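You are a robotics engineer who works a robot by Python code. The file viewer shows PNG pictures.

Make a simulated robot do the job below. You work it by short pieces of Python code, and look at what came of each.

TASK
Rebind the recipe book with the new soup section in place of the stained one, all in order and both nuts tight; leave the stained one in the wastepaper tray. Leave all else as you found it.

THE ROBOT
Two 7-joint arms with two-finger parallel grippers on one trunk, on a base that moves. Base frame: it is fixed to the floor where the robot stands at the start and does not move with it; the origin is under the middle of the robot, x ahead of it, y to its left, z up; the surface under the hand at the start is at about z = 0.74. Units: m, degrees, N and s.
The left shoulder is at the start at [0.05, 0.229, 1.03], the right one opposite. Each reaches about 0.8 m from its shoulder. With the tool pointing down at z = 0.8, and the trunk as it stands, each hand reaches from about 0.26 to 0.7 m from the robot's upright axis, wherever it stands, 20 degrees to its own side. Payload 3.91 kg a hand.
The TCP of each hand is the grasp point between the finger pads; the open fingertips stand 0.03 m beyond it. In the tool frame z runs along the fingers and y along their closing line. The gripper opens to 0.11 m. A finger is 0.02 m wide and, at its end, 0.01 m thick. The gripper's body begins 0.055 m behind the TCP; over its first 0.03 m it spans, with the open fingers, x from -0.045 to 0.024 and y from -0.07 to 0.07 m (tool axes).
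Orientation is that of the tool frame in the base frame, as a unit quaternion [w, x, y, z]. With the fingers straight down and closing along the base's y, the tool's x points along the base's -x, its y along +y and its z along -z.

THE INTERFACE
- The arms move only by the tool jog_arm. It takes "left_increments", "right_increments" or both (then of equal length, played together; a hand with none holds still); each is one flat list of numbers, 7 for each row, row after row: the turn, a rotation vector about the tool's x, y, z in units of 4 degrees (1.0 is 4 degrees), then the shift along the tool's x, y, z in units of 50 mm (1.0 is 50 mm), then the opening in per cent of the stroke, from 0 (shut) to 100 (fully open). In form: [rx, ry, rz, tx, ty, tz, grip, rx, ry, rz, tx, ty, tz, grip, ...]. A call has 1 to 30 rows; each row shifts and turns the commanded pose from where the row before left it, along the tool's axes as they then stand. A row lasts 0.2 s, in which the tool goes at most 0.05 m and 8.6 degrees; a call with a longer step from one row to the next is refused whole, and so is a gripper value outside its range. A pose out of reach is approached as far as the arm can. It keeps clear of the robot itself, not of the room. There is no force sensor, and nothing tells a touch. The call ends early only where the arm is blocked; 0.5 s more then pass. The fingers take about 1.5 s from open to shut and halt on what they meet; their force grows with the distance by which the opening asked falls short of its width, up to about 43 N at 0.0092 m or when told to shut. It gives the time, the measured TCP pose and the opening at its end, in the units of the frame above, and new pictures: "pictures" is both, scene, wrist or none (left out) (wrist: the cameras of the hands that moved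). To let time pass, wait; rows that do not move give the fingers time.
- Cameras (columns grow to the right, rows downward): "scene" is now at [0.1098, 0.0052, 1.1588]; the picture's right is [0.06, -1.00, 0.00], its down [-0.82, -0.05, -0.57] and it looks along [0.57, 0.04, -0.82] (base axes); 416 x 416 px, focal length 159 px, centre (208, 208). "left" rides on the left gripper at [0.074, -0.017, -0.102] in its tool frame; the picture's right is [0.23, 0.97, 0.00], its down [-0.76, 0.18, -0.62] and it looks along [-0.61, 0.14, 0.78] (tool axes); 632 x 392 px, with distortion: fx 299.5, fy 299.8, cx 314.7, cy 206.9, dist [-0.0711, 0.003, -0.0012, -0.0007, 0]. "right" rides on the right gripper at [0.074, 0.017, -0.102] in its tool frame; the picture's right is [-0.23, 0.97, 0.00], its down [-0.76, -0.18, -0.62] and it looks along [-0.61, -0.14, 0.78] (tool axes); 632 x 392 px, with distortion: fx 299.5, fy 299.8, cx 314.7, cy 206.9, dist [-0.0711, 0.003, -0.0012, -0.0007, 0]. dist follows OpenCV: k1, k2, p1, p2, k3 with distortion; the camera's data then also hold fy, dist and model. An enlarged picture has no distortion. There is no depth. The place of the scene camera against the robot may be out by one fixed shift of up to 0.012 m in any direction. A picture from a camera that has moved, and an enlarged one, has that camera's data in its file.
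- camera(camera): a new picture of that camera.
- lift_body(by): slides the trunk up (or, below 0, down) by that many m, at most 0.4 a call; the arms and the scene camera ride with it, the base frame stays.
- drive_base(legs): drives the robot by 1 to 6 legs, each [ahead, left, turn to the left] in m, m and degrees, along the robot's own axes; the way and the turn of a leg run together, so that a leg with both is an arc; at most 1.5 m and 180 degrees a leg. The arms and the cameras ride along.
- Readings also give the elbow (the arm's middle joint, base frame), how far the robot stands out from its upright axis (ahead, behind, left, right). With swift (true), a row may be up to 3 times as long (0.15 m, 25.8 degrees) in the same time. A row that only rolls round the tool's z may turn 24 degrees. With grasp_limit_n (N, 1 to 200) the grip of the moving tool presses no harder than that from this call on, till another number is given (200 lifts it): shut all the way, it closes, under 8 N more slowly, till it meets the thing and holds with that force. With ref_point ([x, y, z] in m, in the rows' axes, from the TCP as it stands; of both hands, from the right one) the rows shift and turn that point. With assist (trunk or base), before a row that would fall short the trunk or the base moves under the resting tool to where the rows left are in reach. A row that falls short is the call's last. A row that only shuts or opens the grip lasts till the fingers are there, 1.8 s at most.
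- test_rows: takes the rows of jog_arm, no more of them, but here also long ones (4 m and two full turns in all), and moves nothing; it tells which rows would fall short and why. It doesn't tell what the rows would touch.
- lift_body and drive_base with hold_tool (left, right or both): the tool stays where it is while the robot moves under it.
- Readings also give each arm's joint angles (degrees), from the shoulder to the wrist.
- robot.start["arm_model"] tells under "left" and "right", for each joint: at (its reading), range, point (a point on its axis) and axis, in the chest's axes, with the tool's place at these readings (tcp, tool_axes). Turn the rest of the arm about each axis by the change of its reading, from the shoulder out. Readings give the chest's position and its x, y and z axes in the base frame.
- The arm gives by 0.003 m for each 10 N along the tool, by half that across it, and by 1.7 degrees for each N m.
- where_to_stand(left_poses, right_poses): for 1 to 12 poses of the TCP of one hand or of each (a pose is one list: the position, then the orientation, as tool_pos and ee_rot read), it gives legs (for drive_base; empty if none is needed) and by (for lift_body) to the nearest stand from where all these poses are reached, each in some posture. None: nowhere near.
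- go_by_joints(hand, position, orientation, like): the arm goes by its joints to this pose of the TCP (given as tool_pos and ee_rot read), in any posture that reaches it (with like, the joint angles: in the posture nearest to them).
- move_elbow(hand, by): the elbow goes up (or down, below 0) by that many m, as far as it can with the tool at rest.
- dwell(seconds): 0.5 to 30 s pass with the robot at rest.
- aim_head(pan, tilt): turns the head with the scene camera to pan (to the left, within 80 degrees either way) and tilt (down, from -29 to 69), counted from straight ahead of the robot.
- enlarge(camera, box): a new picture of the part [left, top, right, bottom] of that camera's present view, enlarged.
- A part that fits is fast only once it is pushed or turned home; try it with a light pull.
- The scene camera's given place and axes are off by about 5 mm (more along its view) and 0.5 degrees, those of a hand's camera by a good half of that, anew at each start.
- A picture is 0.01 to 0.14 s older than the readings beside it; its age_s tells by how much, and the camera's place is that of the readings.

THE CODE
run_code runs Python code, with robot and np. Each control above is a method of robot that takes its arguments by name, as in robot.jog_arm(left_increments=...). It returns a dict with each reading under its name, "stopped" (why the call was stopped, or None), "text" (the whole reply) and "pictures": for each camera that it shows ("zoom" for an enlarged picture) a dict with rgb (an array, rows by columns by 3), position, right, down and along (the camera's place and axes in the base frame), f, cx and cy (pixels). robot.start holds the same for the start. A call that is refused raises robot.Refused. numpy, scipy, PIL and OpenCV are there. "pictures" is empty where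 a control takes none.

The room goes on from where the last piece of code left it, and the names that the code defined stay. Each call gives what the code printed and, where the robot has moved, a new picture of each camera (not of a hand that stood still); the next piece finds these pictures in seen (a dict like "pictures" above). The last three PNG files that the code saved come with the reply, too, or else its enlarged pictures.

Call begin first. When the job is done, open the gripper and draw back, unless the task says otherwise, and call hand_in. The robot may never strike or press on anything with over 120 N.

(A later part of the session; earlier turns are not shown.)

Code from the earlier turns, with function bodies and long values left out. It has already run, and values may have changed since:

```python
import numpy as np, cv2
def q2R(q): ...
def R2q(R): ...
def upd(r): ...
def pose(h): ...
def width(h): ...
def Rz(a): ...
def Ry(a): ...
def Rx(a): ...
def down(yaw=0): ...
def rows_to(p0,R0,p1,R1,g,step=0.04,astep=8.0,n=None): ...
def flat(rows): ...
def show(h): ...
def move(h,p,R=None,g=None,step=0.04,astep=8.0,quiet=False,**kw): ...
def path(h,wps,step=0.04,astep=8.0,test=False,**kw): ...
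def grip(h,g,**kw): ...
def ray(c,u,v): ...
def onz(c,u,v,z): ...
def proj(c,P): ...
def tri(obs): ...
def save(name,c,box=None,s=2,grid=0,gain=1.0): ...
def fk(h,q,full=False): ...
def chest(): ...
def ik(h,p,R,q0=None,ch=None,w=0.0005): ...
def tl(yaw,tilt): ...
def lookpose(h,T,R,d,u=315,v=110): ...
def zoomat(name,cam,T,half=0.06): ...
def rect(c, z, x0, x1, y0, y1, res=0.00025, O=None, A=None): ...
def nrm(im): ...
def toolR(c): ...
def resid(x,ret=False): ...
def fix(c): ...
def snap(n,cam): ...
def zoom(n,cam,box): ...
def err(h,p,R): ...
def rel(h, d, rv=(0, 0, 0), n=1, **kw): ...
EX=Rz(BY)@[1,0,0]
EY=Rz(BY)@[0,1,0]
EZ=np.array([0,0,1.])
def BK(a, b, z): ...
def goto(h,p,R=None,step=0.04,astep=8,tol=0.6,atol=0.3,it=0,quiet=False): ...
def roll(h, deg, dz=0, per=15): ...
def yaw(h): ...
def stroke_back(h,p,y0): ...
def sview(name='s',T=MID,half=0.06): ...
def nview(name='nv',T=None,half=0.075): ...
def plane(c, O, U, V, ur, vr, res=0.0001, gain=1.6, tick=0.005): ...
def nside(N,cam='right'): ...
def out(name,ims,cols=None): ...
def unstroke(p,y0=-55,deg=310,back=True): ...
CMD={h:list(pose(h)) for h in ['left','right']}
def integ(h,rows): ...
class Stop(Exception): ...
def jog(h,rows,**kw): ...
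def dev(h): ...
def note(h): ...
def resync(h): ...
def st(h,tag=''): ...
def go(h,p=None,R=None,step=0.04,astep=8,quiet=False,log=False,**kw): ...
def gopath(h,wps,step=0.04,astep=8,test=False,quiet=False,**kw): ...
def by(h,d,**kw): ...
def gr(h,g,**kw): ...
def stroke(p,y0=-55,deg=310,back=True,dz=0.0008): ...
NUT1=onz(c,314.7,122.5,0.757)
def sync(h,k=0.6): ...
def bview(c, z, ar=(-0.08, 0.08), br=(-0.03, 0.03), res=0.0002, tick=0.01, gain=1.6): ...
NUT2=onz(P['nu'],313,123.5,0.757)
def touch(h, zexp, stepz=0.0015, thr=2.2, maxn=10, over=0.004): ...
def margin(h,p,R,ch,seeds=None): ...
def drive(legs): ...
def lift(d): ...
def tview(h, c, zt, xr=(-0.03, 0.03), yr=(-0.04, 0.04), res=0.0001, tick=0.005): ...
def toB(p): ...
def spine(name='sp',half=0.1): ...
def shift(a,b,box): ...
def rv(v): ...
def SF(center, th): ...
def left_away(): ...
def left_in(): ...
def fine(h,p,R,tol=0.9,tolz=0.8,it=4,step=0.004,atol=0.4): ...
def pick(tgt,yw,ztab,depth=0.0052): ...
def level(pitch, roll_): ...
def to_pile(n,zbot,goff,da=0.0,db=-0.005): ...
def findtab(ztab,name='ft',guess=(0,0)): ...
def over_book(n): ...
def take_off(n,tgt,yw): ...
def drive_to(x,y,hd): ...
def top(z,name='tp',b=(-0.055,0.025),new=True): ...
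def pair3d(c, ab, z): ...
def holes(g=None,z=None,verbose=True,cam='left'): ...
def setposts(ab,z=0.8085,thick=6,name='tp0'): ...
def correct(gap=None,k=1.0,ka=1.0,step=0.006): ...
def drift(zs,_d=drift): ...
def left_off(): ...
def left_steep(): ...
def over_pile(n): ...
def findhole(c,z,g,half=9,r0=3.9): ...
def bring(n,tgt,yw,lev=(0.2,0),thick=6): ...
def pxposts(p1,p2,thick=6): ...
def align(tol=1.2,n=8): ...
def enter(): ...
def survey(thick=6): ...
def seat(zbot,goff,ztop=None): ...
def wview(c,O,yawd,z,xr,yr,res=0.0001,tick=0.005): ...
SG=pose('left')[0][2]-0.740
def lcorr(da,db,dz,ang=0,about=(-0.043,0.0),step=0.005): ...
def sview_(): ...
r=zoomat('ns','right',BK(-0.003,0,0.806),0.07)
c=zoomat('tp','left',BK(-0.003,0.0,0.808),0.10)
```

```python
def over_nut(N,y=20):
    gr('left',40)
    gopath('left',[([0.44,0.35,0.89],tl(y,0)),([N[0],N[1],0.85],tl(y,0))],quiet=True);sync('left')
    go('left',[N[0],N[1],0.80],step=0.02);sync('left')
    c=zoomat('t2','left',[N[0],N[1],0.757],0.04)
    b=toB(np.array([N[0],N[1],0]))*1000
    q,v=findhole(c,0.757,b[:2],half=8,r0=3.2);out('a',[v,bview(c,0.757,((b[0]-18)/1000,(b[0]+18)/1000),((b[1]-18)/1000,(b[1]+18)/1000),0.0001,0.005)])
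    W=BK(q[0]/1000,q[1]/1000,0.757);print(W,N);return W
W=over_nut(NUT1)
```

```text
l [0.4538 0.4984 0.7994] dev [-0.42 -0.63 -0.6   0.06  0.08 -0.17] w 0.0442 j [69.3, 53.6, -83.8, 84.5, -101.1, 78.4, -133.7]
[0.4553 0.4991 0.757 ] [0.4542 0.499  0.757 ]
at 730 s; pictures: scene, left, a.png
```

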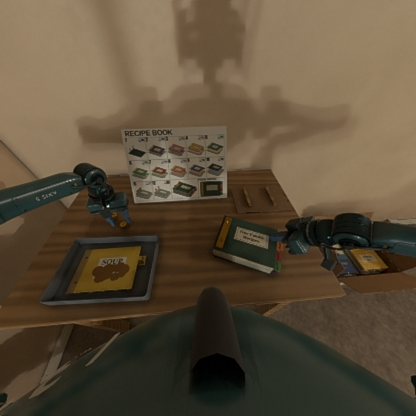

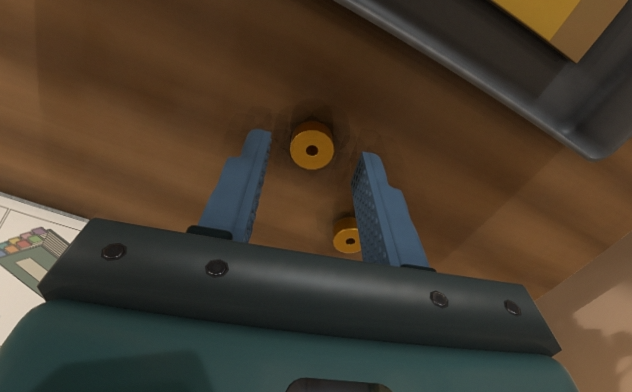

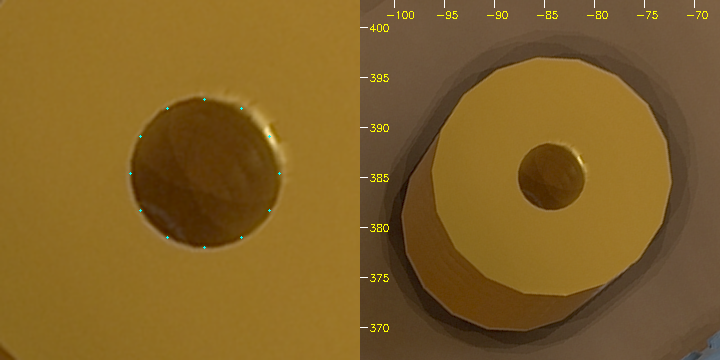

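```python
def take_nut(W):
    fine('left',[W[0],W[1],0.780],CMD['left'][1],step=0.008,tol=0.7)
    fine('left',[W[0],W[1],0.7745],CMD['left'][1],step=0.003,tol=0.9,it=2)
    gr('left',0);st('left');assert 0.02<width('left')<0.025
    ng=pose('left')[0][2]-0.740
    by('left',[0,0,0.015],step=0.005,quiet=True);by('left',[0,0,0.10],step=0.03,quiet=True);sync('left')
    go('left',[0.43,0.28,0.89],quiet=True);roll('left',254-yaw('left'),per=20);sync('left')
    return ng
def nutview(post):
    c=zoomat('tp','left',BK(-0.003,0.0,0.815),0.085);zt=pose('left')[0][2]-NG+0.017
    r=zoomat('ns','right',BK(post[0]/1000,0,0.812),0.04)
    print('nut top',zt)
    return c,zt,plane(r,BK(0,0.002,0),EX,EZ,((post[0]-20)/1000,(post[0]+20)/1000),(0.79,0.84),0.0001,1.6,0.005)
PNear=(-42.6,1.2);PFar=(37.4,3.2)
NG=take_nut(W);print(NG)
RN_=tl(254,0)
go('left',BK(PNear[0]/1000,PNear[1]/1000,0.89),RN_,quiet=True);sync('left')
go('left',BK(PNear[0]/1000,PNear[1]/1000,0.8085+NG+0.004),step=0.01);sync('left')
c,zt,v=nutview(PNear)
out('a',[bview(c,0.8085,(0.02,0.06),(-0.02,0.03),0.0001,0.005),bview(c,zt,(-0.06,-0.02),(-0.02,0.03),0.0001,0.005),v])
```

```text
fine [0.4555 0.499  0.78  ] [-0.2  0.1  0. ] [-0.04  0.08 -0.16] 1
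fine [0.4554 0.4985 0.7749] [-0.1  0.6 -0.4] [ 0.05  0.21 -0.16] 0
 l [0.4559 0.4988 0.7751] dev [ 0.57 -0.27  0.6  -0.26  0.33  0.16] w 0.0228 j [67.2, 51.8, -84.4, 81.3, -101.8, 75.9, -134.8]
0.03510000000000002
 l [0.389  0.1187 0.8458] dev [ 0.67 -0.09 -1.8  -0.1   0.01  0.06] w 0.0228 j [68.2, 7.5, -80.6, 92.4, -111.5, 96.9, 150.8]
nut top 0.8277
at 743 s; pictures: scene, left, a.png
```

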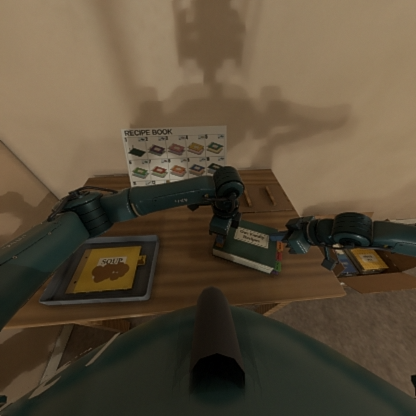

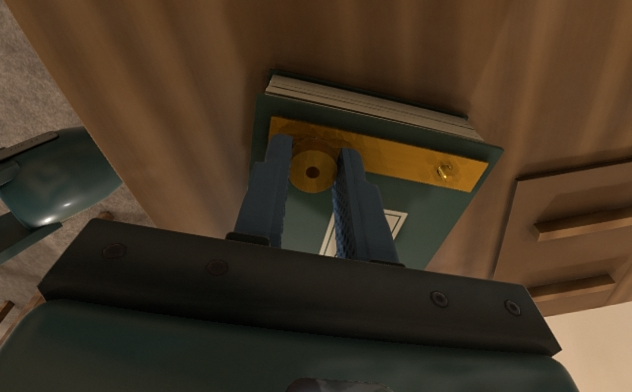

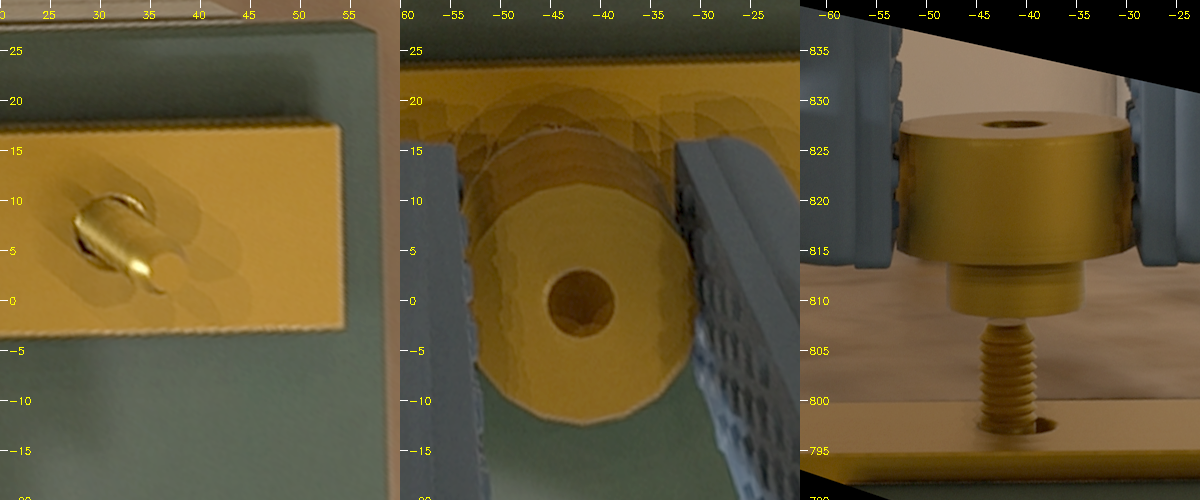

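```python
def nv(post=PNear):
    c,zt,v=nutview(post);o=PFar if post is PNear else PNear
    zo=0.8085 if post is PNear else 0.815
    out('a',[bview(c,zo,((o[0]-20)/1000,(o[0]+20)/1000),(-0.02,0.03),0.0001,0.005),bview(c,zt,((post[0]-20)/1000,(post[0]+20)/1000),(-0.02,0.03),0.0001,0.005),v])
lcorr(-0.8,0.4,0);nv()
```

```text
l [0.388  0.1193 0.8471] dev [-0.07 -0.04  0.58 -0.04  0.01  0.02] w 0.0228 j [68.2, 7.8, -80.6, 92.7, -111.5, 96.9, 150.8]
nut top 0.829
at 744 s; pictures: scene, a.png
```

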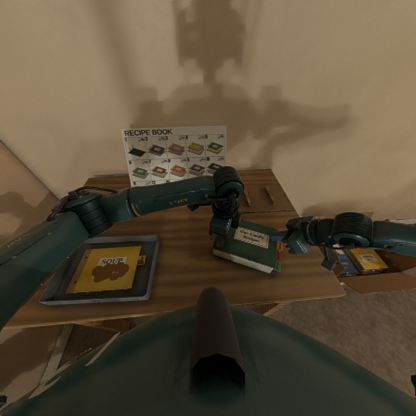

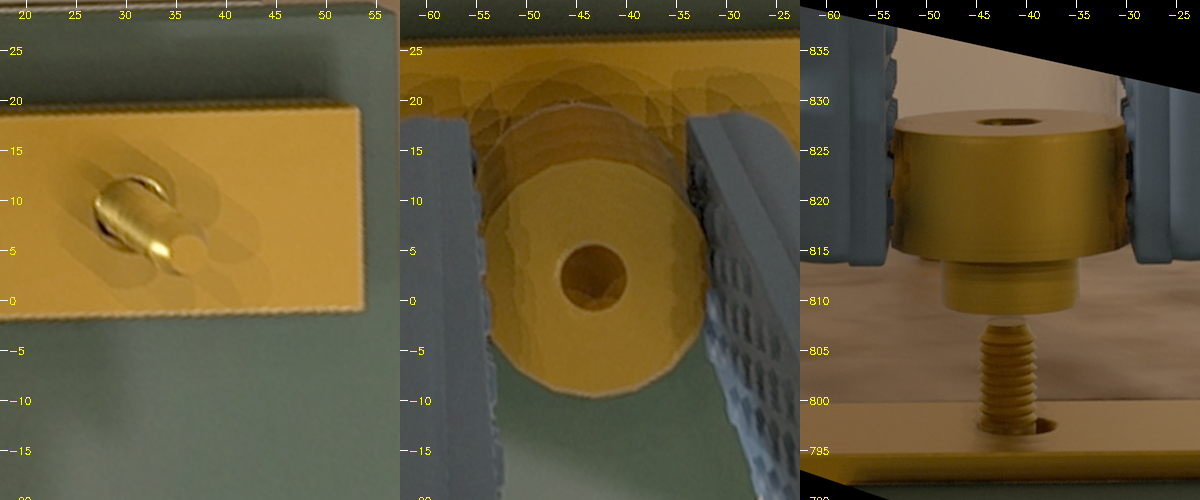

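```python
lcorr(-0.1,0.2,-5,step=0.0015);nv()
```

```text
l [0.3876 0.1198 0.841 ] dev [-0.43  0.24 -0.52 -0.11  0.1   0.02] w 0.0228 j [67.7, 7.8, -81.0, 92.4, -111.9, 96.4, 150.6]
nut top 0.8229
at 745 s; pictures: scene, left, a.png
```

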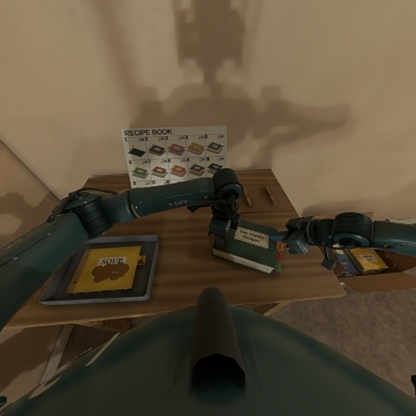

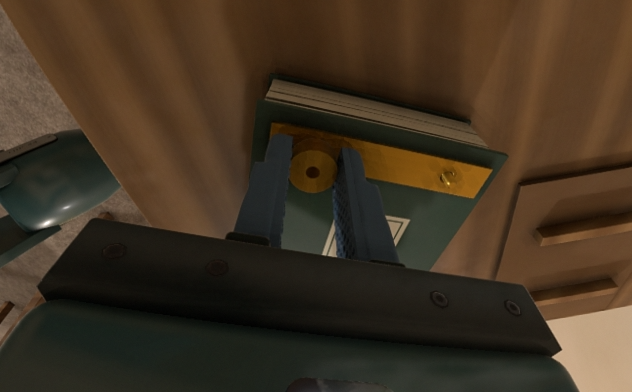

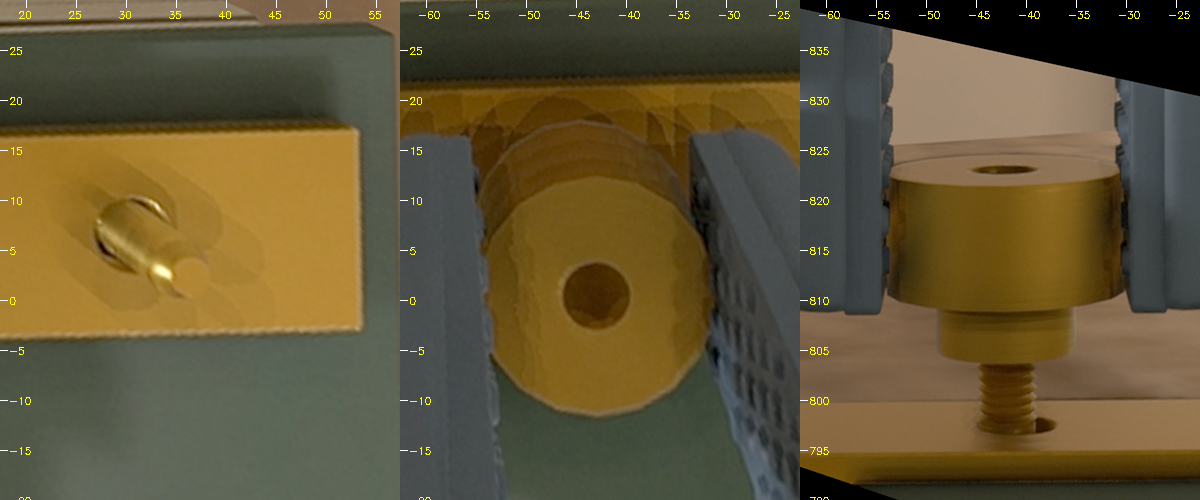

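```python
def rside(post):
    r=zoomat('ns','right',BK(post[0]/1000,0,0.808),0.04)
    return plane(r,BK(0,0.002,0),EX,EZ,((post[0]-16)/1000,(post[0]+16)/1000),(0.79,0.825),0.0001,1.6,0.005)
by('left',[0,0,-0.003],step=0.001)
touch('left',0.8372,thr=1.2,over=0.002,stepz=0.001)
ims=[rside(PNear)]
for i in range(2):
    roll('left',-90,dz=-0.0003,per=12);st('left')
ims.append(rside(PNear))
roll('left',-90,dz=-0.0003,per=12);st('left');ims.append(rside(PNear))
out('a',ims)
```

```text
l [0.3877 0.1195 0.8383] dev [-0.33 -0.06 -0.22  0.03 -0.09  0.02] w 0.0228 j [67.5, 7.8, -81.2, 92.4, -112.2, 96.1, 150.7]
touch [(0.8369, -0.6), (0.8369, 0.4), (0.8369, 1.4)]
 l [0.3887 0.1181 0.8367] dev [ 0.67 -1.46  1.48  0.07 -0.01  0.36] w 0.0228 j [74.3, 8.3, -89.2, 92.2, -105.6, 89.2, 63.3]
 l [0.387  0.1176 0.8359] dev [-1.03 -1.96  0.98 -0.04  0.01 -0.23] w 0.0228 j [79.4, 8.1, -95.0, 92.2, -100.8, 84.0, -26.2]
 l [0.387  0.1181 0.8357] dev [-1.03 -1.46  1.08 -0.04  0.01  0.  ] w 0.0228 j [82.9, 7.8, -99.0, 92.3, -97.5, 80.4, -115.4]
at 753 s; pictures: scene, left, a.png
```

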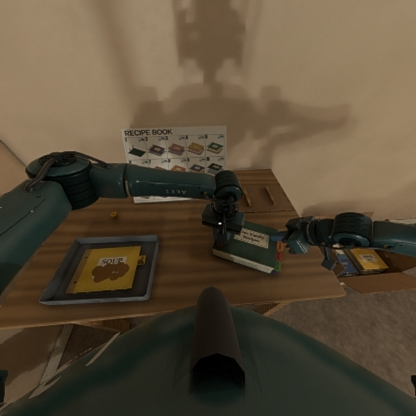

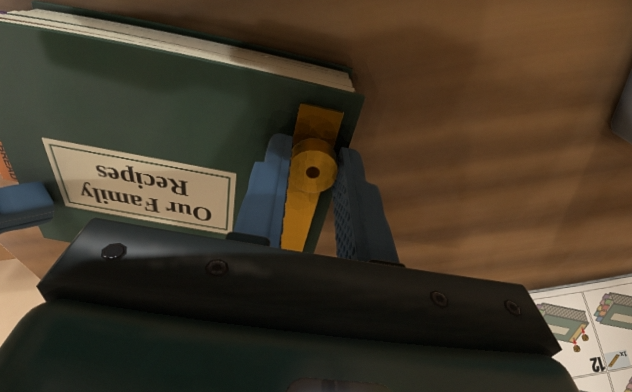

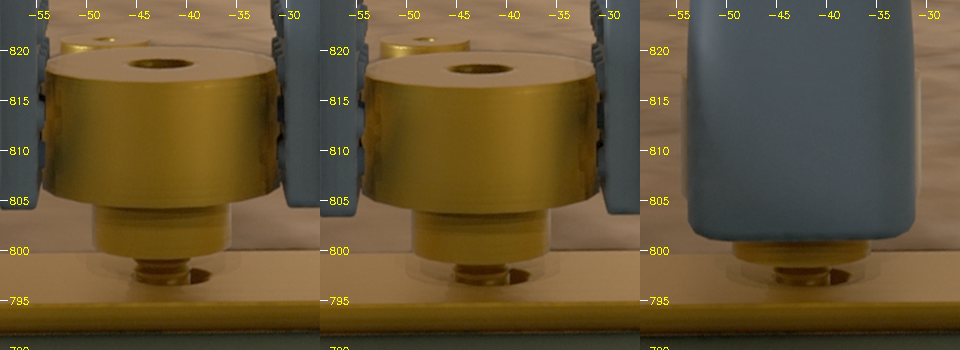

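```python
def regrip(C,z,deg):
    gr('left',36);roll('left',deg,per=24);sync('left',0.4)
    fine('left',[C[0],C[1],z],tl(254,0),tol=0.9,tolz=1.2,it=2)
    gr('left',0)
C1=np.array([0.3877,0.1185])
ims=[]
regrip(C1,0.8345,270);ims.append(rside(PNear))
by('left',[0,0,-0.0008],quiet=True);roll('left',-300,dz=-0.0008,per=15);st('left')
regrip(C1,0.8338,300);ims.append(rside(PNear))
by('left',[0,0,-0.0008],quiet=True);roll('left',-180,dz=-0.0005,per=15);st('left');ims.append(rside(PNear))
out('a',ims)
```

```text
fine [0.3879 0.118  0.8348] [-0.2  0.5 -0.3] [-0.09 -0.07  0.1 ] 0
 l [0.3887 0.1186 0.8344] dev [ 1.    0.1   1.5  -0.04 -0.11 -0.52] w 0.0227 j [83.9, 7.3, -100.5, 91.9, -96.5, 79.0, -145.9]
fine [0.3875 0.1187 0.8345] [ 0.2 -0.2 -0.7] [0.25 0.05 0.1 ] 1
 l [0.3885 0.1187 0.8342] dev [ 0.8   0.2   1.7   0.32 -0.05  0.15] w 0.0228 j [79.8, 7.9, -95.8, 91.9, -100.4, 83.5, -25.8]
at 771 s; pictures: scene, left, a.png
```

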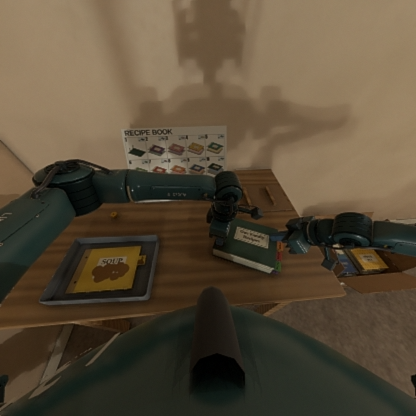

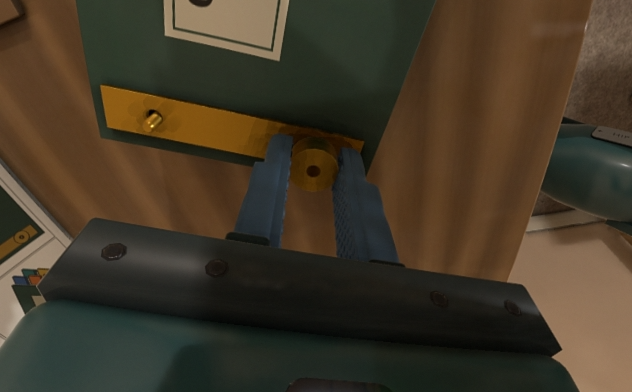

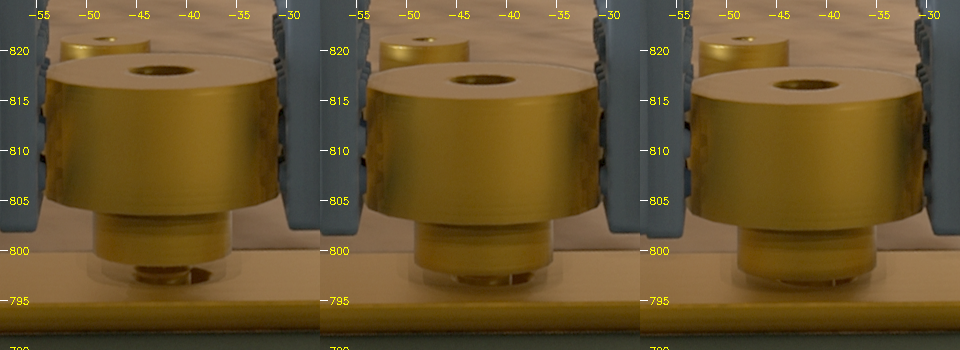

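```python
def facet(name='fc'):
    c=zoom(name,'left',[264,130,364,210])
    # in the raw camera frame, fixed to the tool
    p,R=c['tool'];zt=0.0175
    im=plane(c,p+R[:,2]*zt,R[:,1],R[:,0],(-0.018,0.018),(-0.018,0.018),0.0001,1.0,0)
    f=np.log(cv2.GaussianBlur(im.astype(np.float32),(0,0),1.0)+8)
    th=np.radians(np.arange(0,360,1.0));keep=np.abs(np.cos(th))<0.85;th=th[keep]
    def score(cx,cy,r,ph,poly=True):
        rr=r*np.cos(np.pi/16)/np.cos((th-np.radians(ph))%(np.pi/8)-np.pi/16) if poly else r*0.987+0*th
        g=lambda q:cv2.remap(f,(cx+q*np.cos(th)).astype(np.float32)[None],(cy+q*np.sin(th)).astype(np.float32)[None],cv2.INTER_LINEAR)[0]
        return np.sqrt(np.linalg.norm(g(rr+1.2)-g(rr-1.2),axis=1)).mean()
    # bore centre first
    t2=np.radians(np.arange(0,360,8.));X,Y=np.meshgrid(np.arange(150,211,1.),np.arange(140,221,1.));X=X.ravel();Y=Y.ravel()
    ring=lambda q:cv2.remap(f,(X[:,None]+q*np.cos(t2)).astype(np.float32),(Y[:,None]+q*np.sin(t2)).astype(np.float32),cv2.INTER_LINEAR).sum(2)
    k=np.argmax((ring(37)-ring(30)).mean(1));cx,cy=X[k],Y[k]
    best=max((score(cx+i,cy+j,r,ph),cx+i,cy+j,r,ph) for i in (-2,-1,0,1,2) for j in (-3,-2,-1,0,1,2,3) for r in (118,119,120,121,122) for ph in np.arange(0,22.5,2.5))
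    _,cx,cy,r,ph=best
    best=max((score(cx+i,cy+j,r+k,ph+d),cx+i,cy+j,r+k,ph+d) for i in (-.5,0,.5) for j in (-.5,0,.5) for k in (-.5,0,.5) for d in np.arange(-2.5,2.6,.5))
    _,cx,cy,r,ph=best
    vis=plane(c,p+R[:,2]*zt,R[:,1],R[:,0],(-0.018,0.018),(-0.018,0.018),0.0001,1.8,0)
    for t in np.radians(ph+22.5*np.arange(16)): cv2.line(vis,(int(cx+(r+3)*np.cos(t)),int(cy+(r+3)*np.sin(t))),(int(cx+(r+9)*np.cos(t)),int(cy+(r+9)*np.sin(t))),(0,255,255),1)
    return ph%22.5,vis
ims=[]
a,v=facet();ims.append(v)
roll('left',-120,dz=-0.0003,per=12);st('left')
b,v=facet();ims.append(v);print(a,b)
regrip(C1,0.833,300);ims.append(rside(PNear))
a,v=facet();ims.append(v);print(a)
out('a',ims)
```

```text
l [0.389  0.1177 0.8339] dev [ 1.3  -0.8   1.7   0.06 -0.15 -0.16] w 0.0228 j [84.1, 7.2, -100.7, 91.8, -96.4, 78.9, -145.5]
13.5 10.0
fine [0.387  0.1179 0.8335] [ 0.7  0.6 -0.5] [ 0.09  0.07 -0.06] 0
12.0
at 779 s; pictures: scene, left, a.png
```

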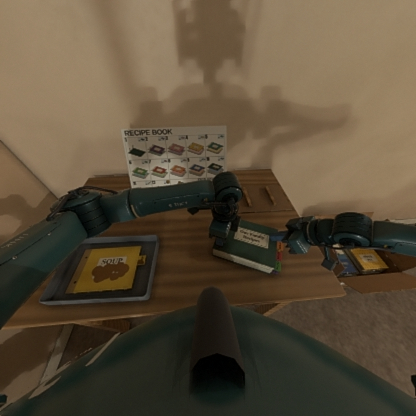

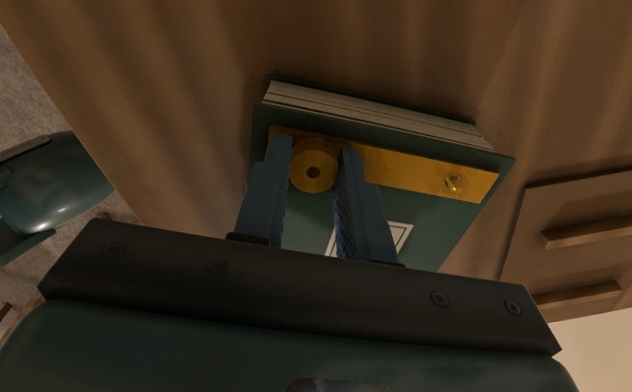

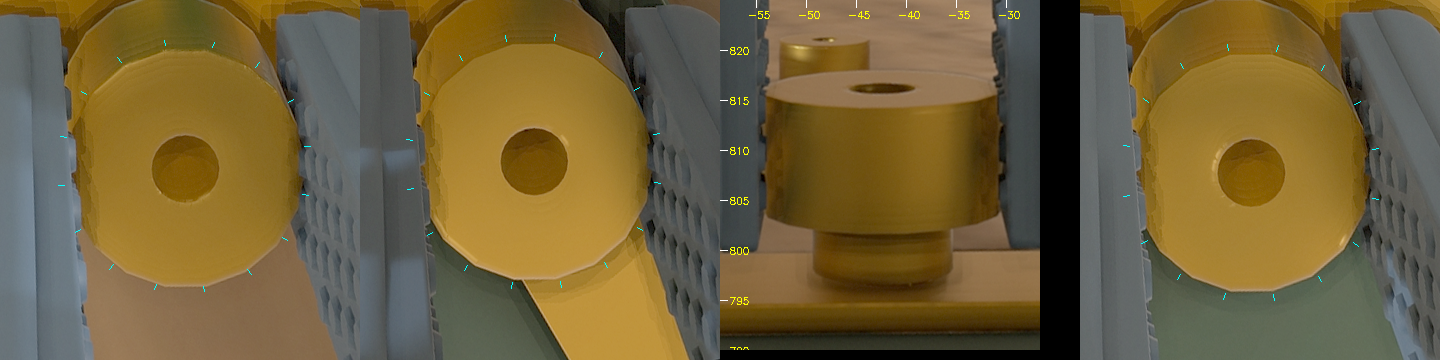

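```python
def tighten(n,stepdeg=10,stop=3):
    ph0,_=facet();slips=0;tot=0
    for i in range(n):
        roll('left',-stepdeg,dz=-stepdeg/360*0.001,per=5);tot+=stepdeg
        ph,v=facet();d=(ph-ph0+11.25)%22.5-11.25;ph0=ph
        print(tot,'phase %.1f slip %.1f'%(ph,d),np.round(dev('left'),2),width('left'),pose('right')[0])
        slips=slips+1 if abs(d)>4 else 0
        if slips>=stop: break
    return tot
tot=tighten(18,stop=2)
out('a',[rside(PNear)])
```

```text
10 phase 12.0 slip 0.0 [-0.4  -0.9   0.73 -0.1  -0.06  0.01] 0.0228 [ 0.4018 -0.0627  0.8262]
20 phase 12.5 slip 0.5 [-0.5  -0.9   0.66 -0.1  -0.05 -0.1 ] 0.0228 [ 0.4018 -0.0628  0.8262]
30 phase 12.5 slip 0.0 [-0.5  -0.8   0.68  0.11  0.04 -0.21] 0.0228 [ 0.4017 -0.0628  0.8263]
40 phase 13.0 slip 0.5 [-0.5  -0.8   0.71  0.    0.    0.08] 0.0228 [ 0.4017 -0.0628  0.8263]
50 phase 12.0 slip -1.0 [-0.5  -0.7   0.74  0.    0.   -0.23] 0.0228 [ 0.4017 -0.0628  0.8263]
60 phase 11.5 slip -0.5 [-0.5  -0.7   0.67  0.    0.   -0.22] 0.0228 [ 0.4017 -0.0629  0.8262]
70 phase 14.0 slip 2.5 [-0.5  -0.6   0.69 -0.    0.11  0.13] 0.0228 [ 0.4018 -0.0629  0.8263]
80 phase 9.5 slip -4.5 [-0.3  -0.4   0.72 -0.11  0.01  0.04] 0.0228 [ 0.4018 -0.0629  0.8262]
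90 phase 12.0 slip 2.5 [-0.3  -0.3   0.65  0.11 -0.02 -0.33] 0.0228 [ 0.4018 -0.0629  0.8263]
100 phase 13.0 slip 1.0 [-1.3   0.4   1.48  0.    0.   -0.13] 0.0228 [ 0.4018 -0.0629  0.8263]
110 phase 11.5 slip -1.5 [-1.2   0.5   1.51  0.    0.   -0.25] 0.0228 [ 0.4018 -0.0628  0.8262]
120 phase 11.5 slip 0.0 [-1.2   0.5   1.53  0.    0.   -0.05] 0.0228 [ 0.4018 -0.0629  0.8262]
130 phase 13.5 slip 2.0 [-1.1   0.6   1.46  0.    0.   -0.36] 0.0228 [ 0.4018 -0.0629  0.8262]
140 phase 14.0 slip 0.5 [-1.    0.6   1.49  0.    0.   -0.01] 0.0228 [ 0.4018 -0.0628  0.8262]
150 phase 14.0 slip 0.0 [-1.    0.6   1.52  0.    0.   -0.19] 0.0228 [ 0.4018 -0.0629  0.8262]
160 phase 14.0 slip 0.0 [-0.9   0.6   1.54  0.    0.   -0.03] 0.0228 [ 0.4018 -0.0629  0.8262]
170 phase 12.5 slip -1.5 [-0.9   0.6   1.47  0.16 -0.01  0.16] 0.0228 [ 0.4018 -0.0629  0.8262]
180 phase 13.5 slip 1.0 [-0.9   0.5   1.5   0.16 -0.02 -0.1 ] 0.0228 [ 0.4018 -0.0629  0.8262]
at 792 s; pictures: scene, left, a.png
```

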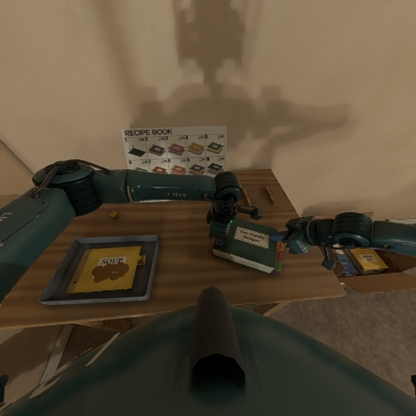

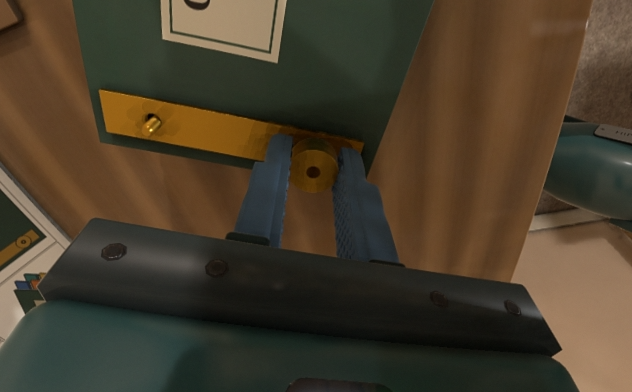

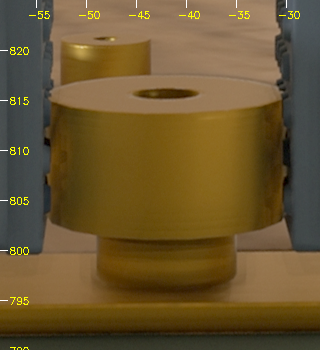

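```python
def tighten(n,stepdeg=10,stop=2):
    ph0,_=facet();slips=0;tot=0
    for i in range(n):
        roll('left',-stepdeg,dz=-stepdeg/360*0.001,per=5);tot+=stepdeg
        ph,v=facet();d=(ph-ph0+11.25)%22.5-11.25;ph0=ph
        print(tot,'phase %.1f slip %.1f'%(ph,d),np.round(dev('left'),2),width('left'),pose('right')[0])
        slips=slips+1 if (abs(d)>4 or dev('left')[5]>0.7) else 0
        if slips>=stop: break
    return tot
tot=tighten(12)
out('a',[rside(PNear),facet()[1]])
```

```text
10 phase 12.5 slip -1.0 [-0.8   0.5   1.53  0.    0.   -0.09] 0.0228 [ 0.4018 -0.063   0.8262]
20 phase 13.0 slip 0.5 [ 0.4   0.6   0.06  0.05 -0.1  -0.15] 0.0228 [ 0.4018 -0.0629  0.8262]
30 phase 10.5 slip -2.5 [ 0.4   0.5   0.08  0.15 -0.06  0.05] 0.0228 [ 0.4018 -0.063   0.8262]
40 phase 12.5 slip 2.0 [ 0.4   0.4   0.11  0.14 -0.08 -0.17] 0.0228 [ 0.4018 -0.063   0.8262]
50 phase 9.5 slip -3.0 [ 0.4   0.3   0.14  0.14 -0.09  0.13] 0.0228 [ 0.4018 -0.063   0.8263]
60 phase 12.5 slip 3.0 [ 0.3   0.2   0.17  0.01 -0.11 -0.11] 0.0228 [ 0.4018 -0.063   0.8262]
70 phase 13.5 slip 1.0 [ 0.2   0.1   0.09  0.01 -0.23  0.01] 0.0228 [ 0.4018 -0.063   0.8262]
80 phase 13.0 slip -0.5 [ 1.8  -0.1   0.12  0.11 -0.12 -0.07] 0.0228 [ 0.4018 -0.063   0.8262]
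90 phase 13.0 slip 0.0 [ 1.8  -0.2   0.15  0.    0.   -0.1 ] 0.0228 [ 0.4018 -0.0629  0.8262]
100 phase 10.5 slip -2.5 [ 1.7  -0.2   0.18 -0.16 -0.2  -0.13] 0.0228 [ 0.4018 -0.063   0.8262]
110 phase 9.5 slip -1.0 [ 0.2  -1.7   0.01 -0.04 -0.11  0.25] 0.0228 [ 0.4018 -0.0629  0.8262]
120 phase 10.5 slip 1.0 [ 0.1  -1.8   0.13 -0.15 -0.06  0.1 ] 0.0228 [ 0.4019 -0.0628  0.8262]
at 801 s; pictures: scene, left, a.png
```

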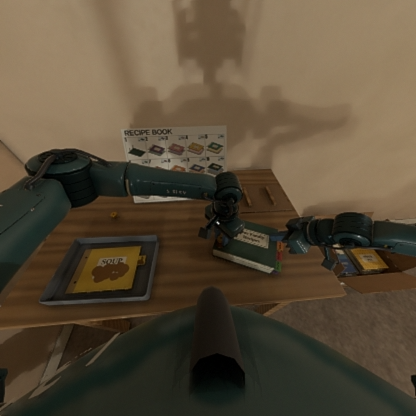

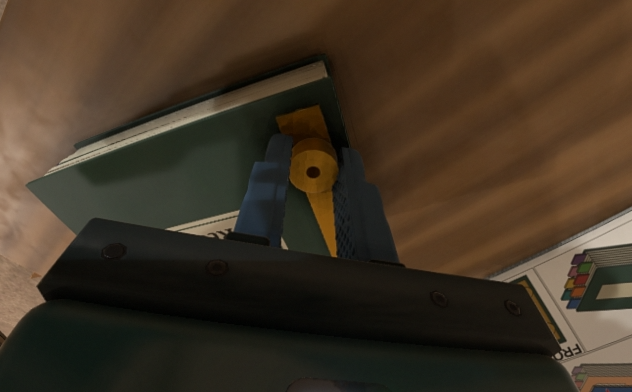

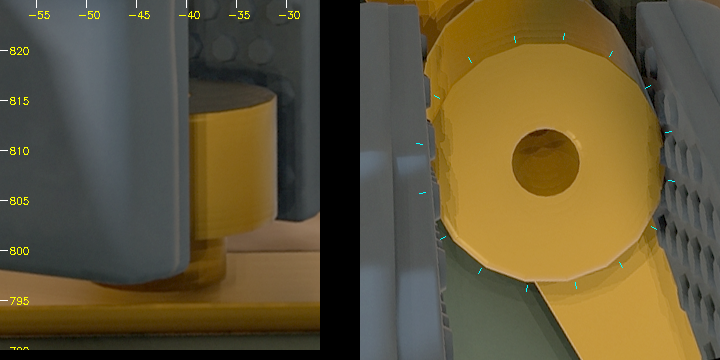

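```python
regrip(C1,0.8325,300);v0=rside(PNear)
by('left',[0,0,-0.0005],quiet=True)
tot=tighten(30)
out('a',[v0,rside(PNear),facet()[1]])
```

```text
fine [0.3873 0.1185 0.8325] [0.4 0.  0. ] [ 0.09  0.07 -0.15] 1
10 phase 12.5 slip 0.5 [-0.6   0.1   0.83  0.26  0.02  0.17] 0.0225 [ 0.4018 -0.0627  0.8262]
20 phase 12.0 slip -0.5 [-0.6   0.2   0.86  0.15 -0.05  0.26] 0.0225 [ 0.4018 -0.0627  0.8263]
30 phase 12.5 slip 0.5 [-0.6   0.2   0.78  0.26 -0.02  0.05] 0.0225 [ 0.4018 -0.0627  0.8263]
40 phase 13.0 slip 0.5 [-0.6   0.3   0.81  0.14 -0.08  0.55] 0.0225 [ 0.4018 -0.0627  0.8262]
50 phase 13.0 slip 0.0 [-0.6   0.4   0.84 -0.02  0.11  0.13] 0.0225 [ 0.4019 -0.0627  0.8262]
60 phase 12.5 slip -0.5 [-0.7   0.5   0.77  0.11  0.01  0.36] 0.0225 [ 0.4019 -0.0627  0.8263]
70 phase 14.0 slip 1.5 [-0.7   0.5   0.79  0.11  0.12  0.59] 0.0225 [ 0.4019 -0.0628  0.8263]
80 phase 9.0 slip -5.0 [ 0.1  -0.5   0.42  0.11 -0.01  0.73] 0.0225 [ 0.4019 -0.0627  0.8262]
90 phase 11.5 slip 2.5 [ 0.1  -0.4   0.45  0.21 -0.15  0.26] 0.0225 [ 0.4019 -0.0628  0.8262]
100 phase 13.5 slip 2.0 [ 0.   -0.3   0.48  0.22 -0.05  0.35] 0.0225 [ 0.4019 -0.0628  0.8262]
110 phase 12.0 slip -1.5 [ 0.1  -0.3   0.41  0.14  0.07  0.36] 0.0225 [ 0.4019 -0.0628  0.8263]
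120 phase 11.5 slip -0.5 [ 0.1  -0.2   0.43  0.15  0.06  0.2 ] 0.0225 [ 0.4019 -0.0628  0.8262]
130 phase 13.0 slip 1.5 [ 0.1  -0.2   0.46  0.26 -0.01  0.56] 0.0225 [ 0.4019 -0.0627  0.8263]
140 phase 13.5 slip 0.5 [ 0.3  -0.2   0.39  0.19 -0.12  0.59] 0.0225 [ 0.4018 -0.0627  0.8263]
150 phase 13.5 slip 0.0 [ 0.3  -0.2   0.42  0.25 -0.05  0.29] 0.0225 [ 0.4019 -0.0628  0.8262]
160 phase 13.5 slip 0.0 [ 0.4  -0.2   0.44  0.32  0.17  0.62] 0.0225 [ 0.4019 -0.0628  0.8263]
170 phase 11.5 slip -2.0 [ 0.5  -0.3   0.47  0.24 -0.09  0.25] 0.0225 [ 0.4018 -0.0628  0.8263]
180 phase 13.5 slip 2.0 [ 0.5  -0.3   0.4   0.32 -0.05  0.47] 0.0225 [ 0.4018 -0.0628  0.8263]
190 phase 11.5 slip -2.0 [ 0.6  -0.3   0.43  0.25  0.02  0.52] 0.0225 [ 0.4018 -0.0629  0.8263]
200 phase 12.5 slip 1.0 [ 0.6  -0.4   0.46  0.26  0.    0.26] 0.0225 [ 0.4018 -0.0629  0.8263]
210 phase 10.5 slip -2.0 [-0.7  -0.3   0.58  0.21  0.09  0.67] 0.0225 [ 0.4018 -0.0629  0.8263]
220 phase 9.5 slip -1.0 [-0.7  -0.3   0.61  0.25 -0.04  0.33] 0.0225 [ 0.4018 -0.063   0.8263]
230 phase 9.5 slip 0.0 [-0.7  -0.4   0.64  0.25 -0.06  0.35] 0.0225 [ 0.4018 -0.0629  0.8263]
240 phase 12.0 slip 2.5 [-0.7  -0.4   0.67  0.21  0.14  0.48] 0.0225 [ 0.4018 -0.0629  0.8263]
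250 phase 9.0 slip -3.0 [-0.7  -0.4   0.59  0.11  0.12  0.24] 0.0225 [ 0.4018 -0.0629  0.8262]
260 phase 8.5 slip -0.5 [-0.7  -0.5   0.62  0.35  0.1   0.61] 0.0225 [ 0.4018 -0.0629  0.8262]
270 phase 9.5 slip 1.0 [-0.8  -0.5   0.65  0.13  0.1   0.37] 0.0225 [ 0.4018 -0.0628  0.8263]
280 phase 2.0 slip -7.5 [-0.7  -0.7   0.18 -0.09  0.14  0.23] 0.0225 [ 0.4018 -0.0628  0.8263]
290 phase 13.0 slip 11.0 [-0.5  -0.9   0.61  0.14  0.07  0.98] 0.0225 [ 0.4018 -0.0628  0.8263]
at 829 s; pictures: scene, left, a.png
```

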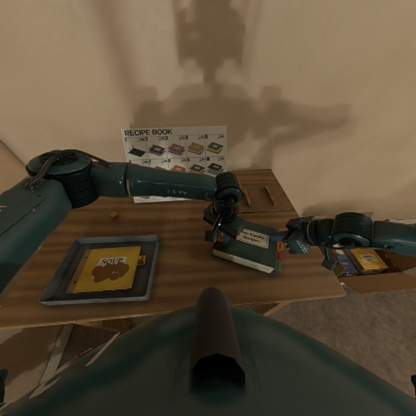

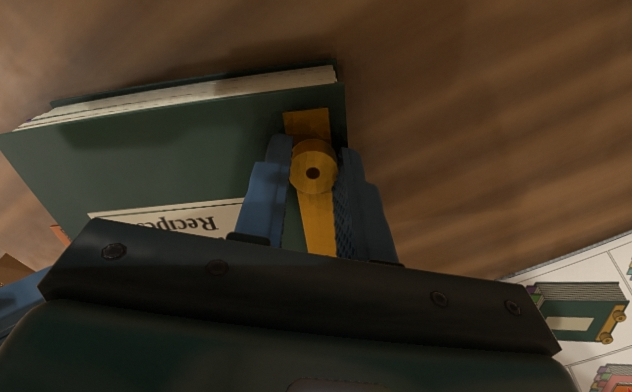

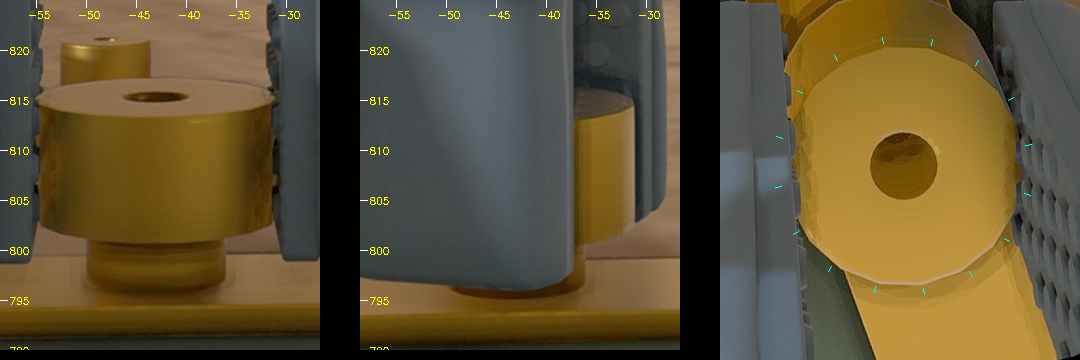

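```python
tot=tighten(3,stepdeg=7,stop=5)
gr('left',36);roll('left',111,per=22);sync('left',0.5)
out('a',[rside(PNear)]);st('left');print(yaw('left'))
```

```text
7 phase 4.0 slip -9.0 [-0.8  -0.6   0.72  0.15  0.06  0.55] 0.0227 [ 0.4018 -0.0628  0.8263]
14 phase 18.0 slip -8.5 [-0.6  -0.8   0.84  0.1  -0.05  0.71] 0.0227 [ 0.4017 -0.0628  0.8263]
21 phase 13.0 slip -5.0 [-0.6  -0.4   1.36  0.32  0.35  0.69] 0.0224 [ 0.4018 -0.0628  0.8262]
 l [0.3864 0.1188 0.8315] dev [-0.65  0.15  0.18  0.03  0.08  0.08] w 0.0391 j [80.5, 7.9, -97.1, 92.0, -99.5, 82.1, -45.5]
54.15556996788283
at 835 s; pictures: scene, left, a.png
```

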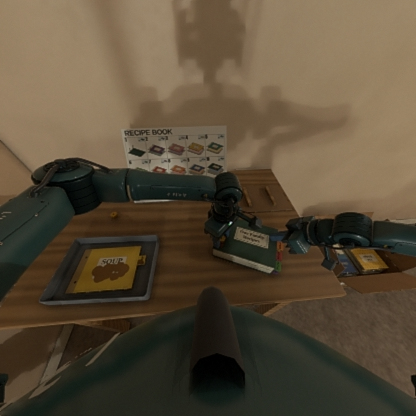

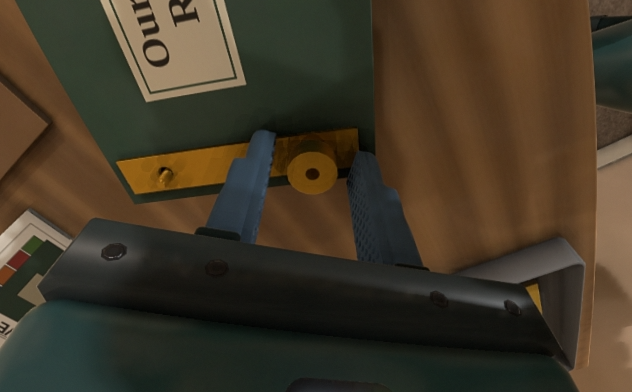

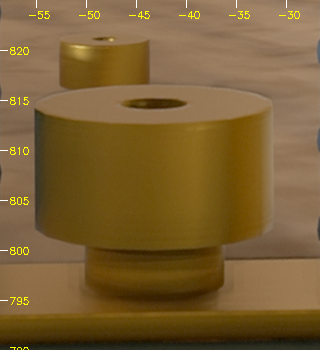

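```python
by('left',[0,0,0.06],step=0.015,quiet=True);sync('left')
W=over_nut(NUT2,y=25)
```

```text
l [0.5009 0.5609 0.8019] dev [2.19 1.67 1.9  0.16 0.01 0.03] w 0.0444 j [77.7, 47.9, -93.9, 63.1, -91.7, 74.8, -144.3]
[0.4996 0.5586 0.757 ] [0.4987 0.5592 0.757 ]
at 841 s; pictures: scene, left, a.png
```

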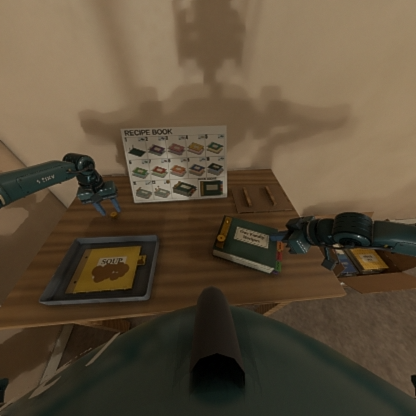

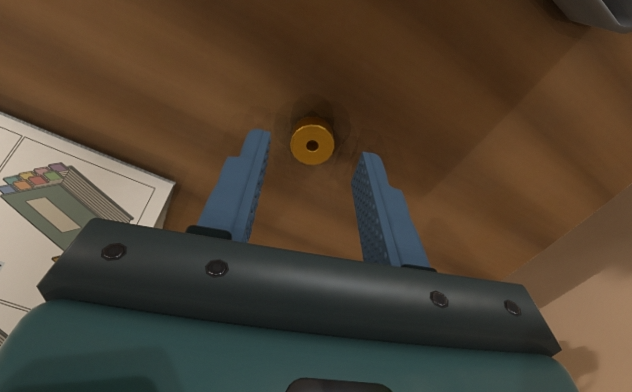

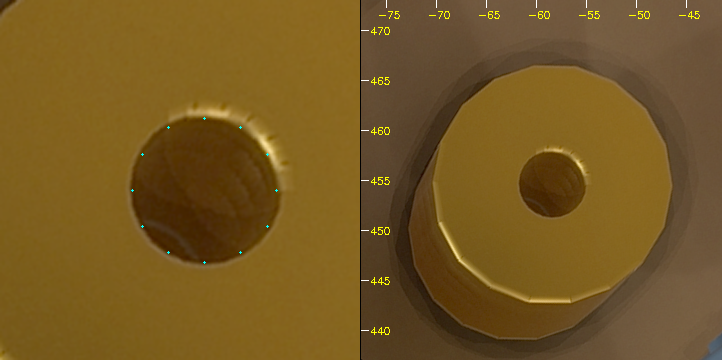

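```python
NG=take_nut(W);print(NG)
go('left',BK(PFar[0]/1000,PFar[1]/1000,0.895),RN_,quiet=True);sync('left')
go('left',BK(PFar[0]/1000,PFar[1]/1000,0.8085+NG+0.035),step=0.01);sync('left')
c=zoomat('tp','left',BK(-0.003,0.0,0.815),0.095)
out('a',[bview(c,0.815,(-0.063,-0.023),(-0.02,0.03),0.0001,0.005),bview(c,0.8085,(0.017,0.057),(-0.02,0.03),0.0001,0.005),rside(PFar)])
```

```text
fine [0.4996 0.5588 0.7802] [ 0.  -0.2 -0.2] [-0.06 -0.   -0.12] 2
fine [0.4999 0.5588 0.7746] [-0.3 -0.2 -0.1] [-0.06 -0.   -0.12] 1
 l [0.4993 0.5577 0.7741] dev [-0.31 -0.85 -0.4  -0.11 -0.27 -0.46] w 0.0225 j [74.8, 46.5, -94.1, 60.8, -92.0, 71.8, -145.5]
0.03410000000000002
 l [0.4649 0.0962 0.8783] dev [-0.81 -2.19  0.7  -0.01  0.02  0.02] w 0.0225 j [82.3, -0.4, -88.6, 70.5, -97.9, 88.9, 139.9]
at 855 s; pictures: scene, left, a.png
```

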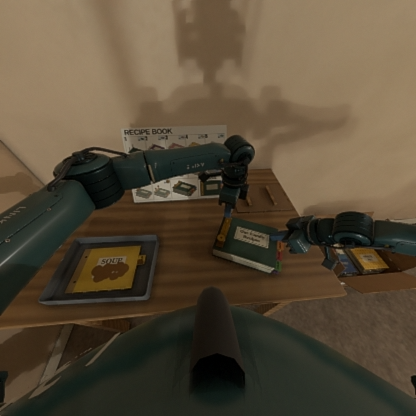

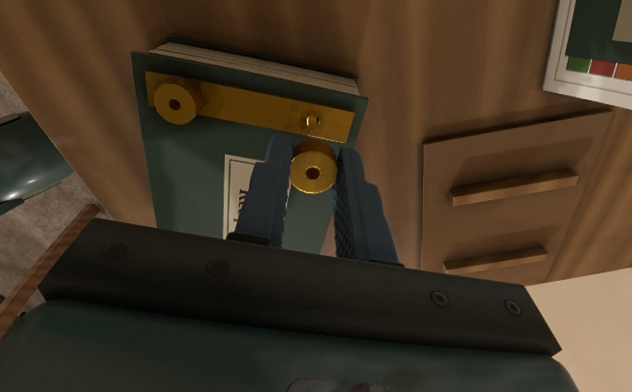

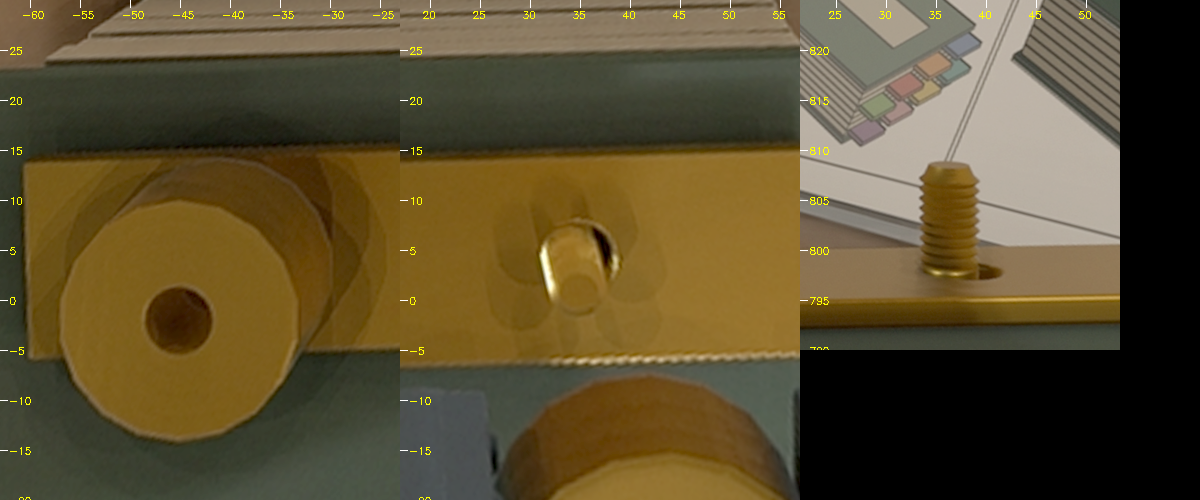

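```python
PFar=(35.6,1.3);PNear=(-44.3,-1.2)
go('left',BK(PFar[0]/1000,PFar[1]/1000,0.8085+NG+0.0035),step=0.006);sync('left')
nv(PFar)
```

```text
l [0.4649 0.0972 0.8455] dev [ 1.45  0.13 -0.6  -0.01  0.01  0.01] w 0.0225 j [79.5, -0.9, -90.5, 69.1, -99.9, 86.0, 139.3]
nut top 0.8284
at 857 s; pictures: scene, left, a.png
```

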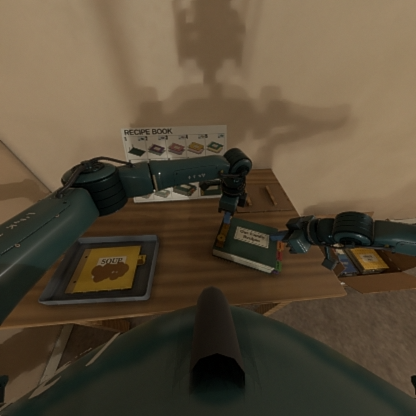

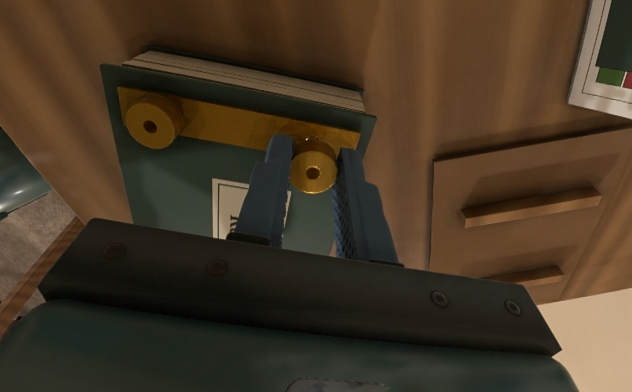

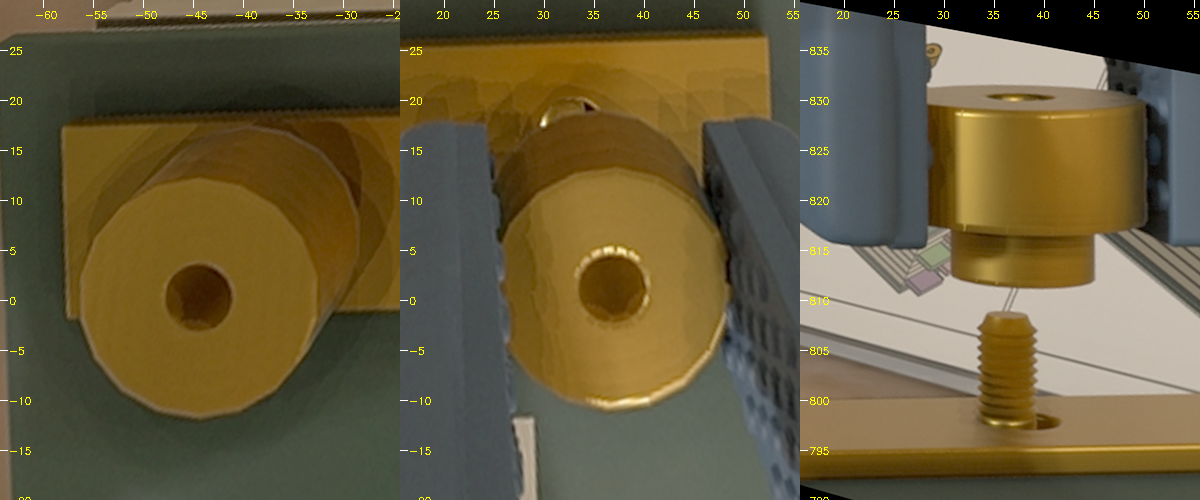

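```python
lcorr(-1.0,0.4,-1.0);nv(PFar)
```

```text
l [0.464  0.0971 0.8441] dev [ 0.53 -0.71 -0.64  0.07 -0.09  0.  ] w 0.0225 j [79.4, -0.6, -90.6, 69.4, -99.9, 85.9, 139.4]
nut top 0.827
at 857 s; pictures: scene, a.png
```

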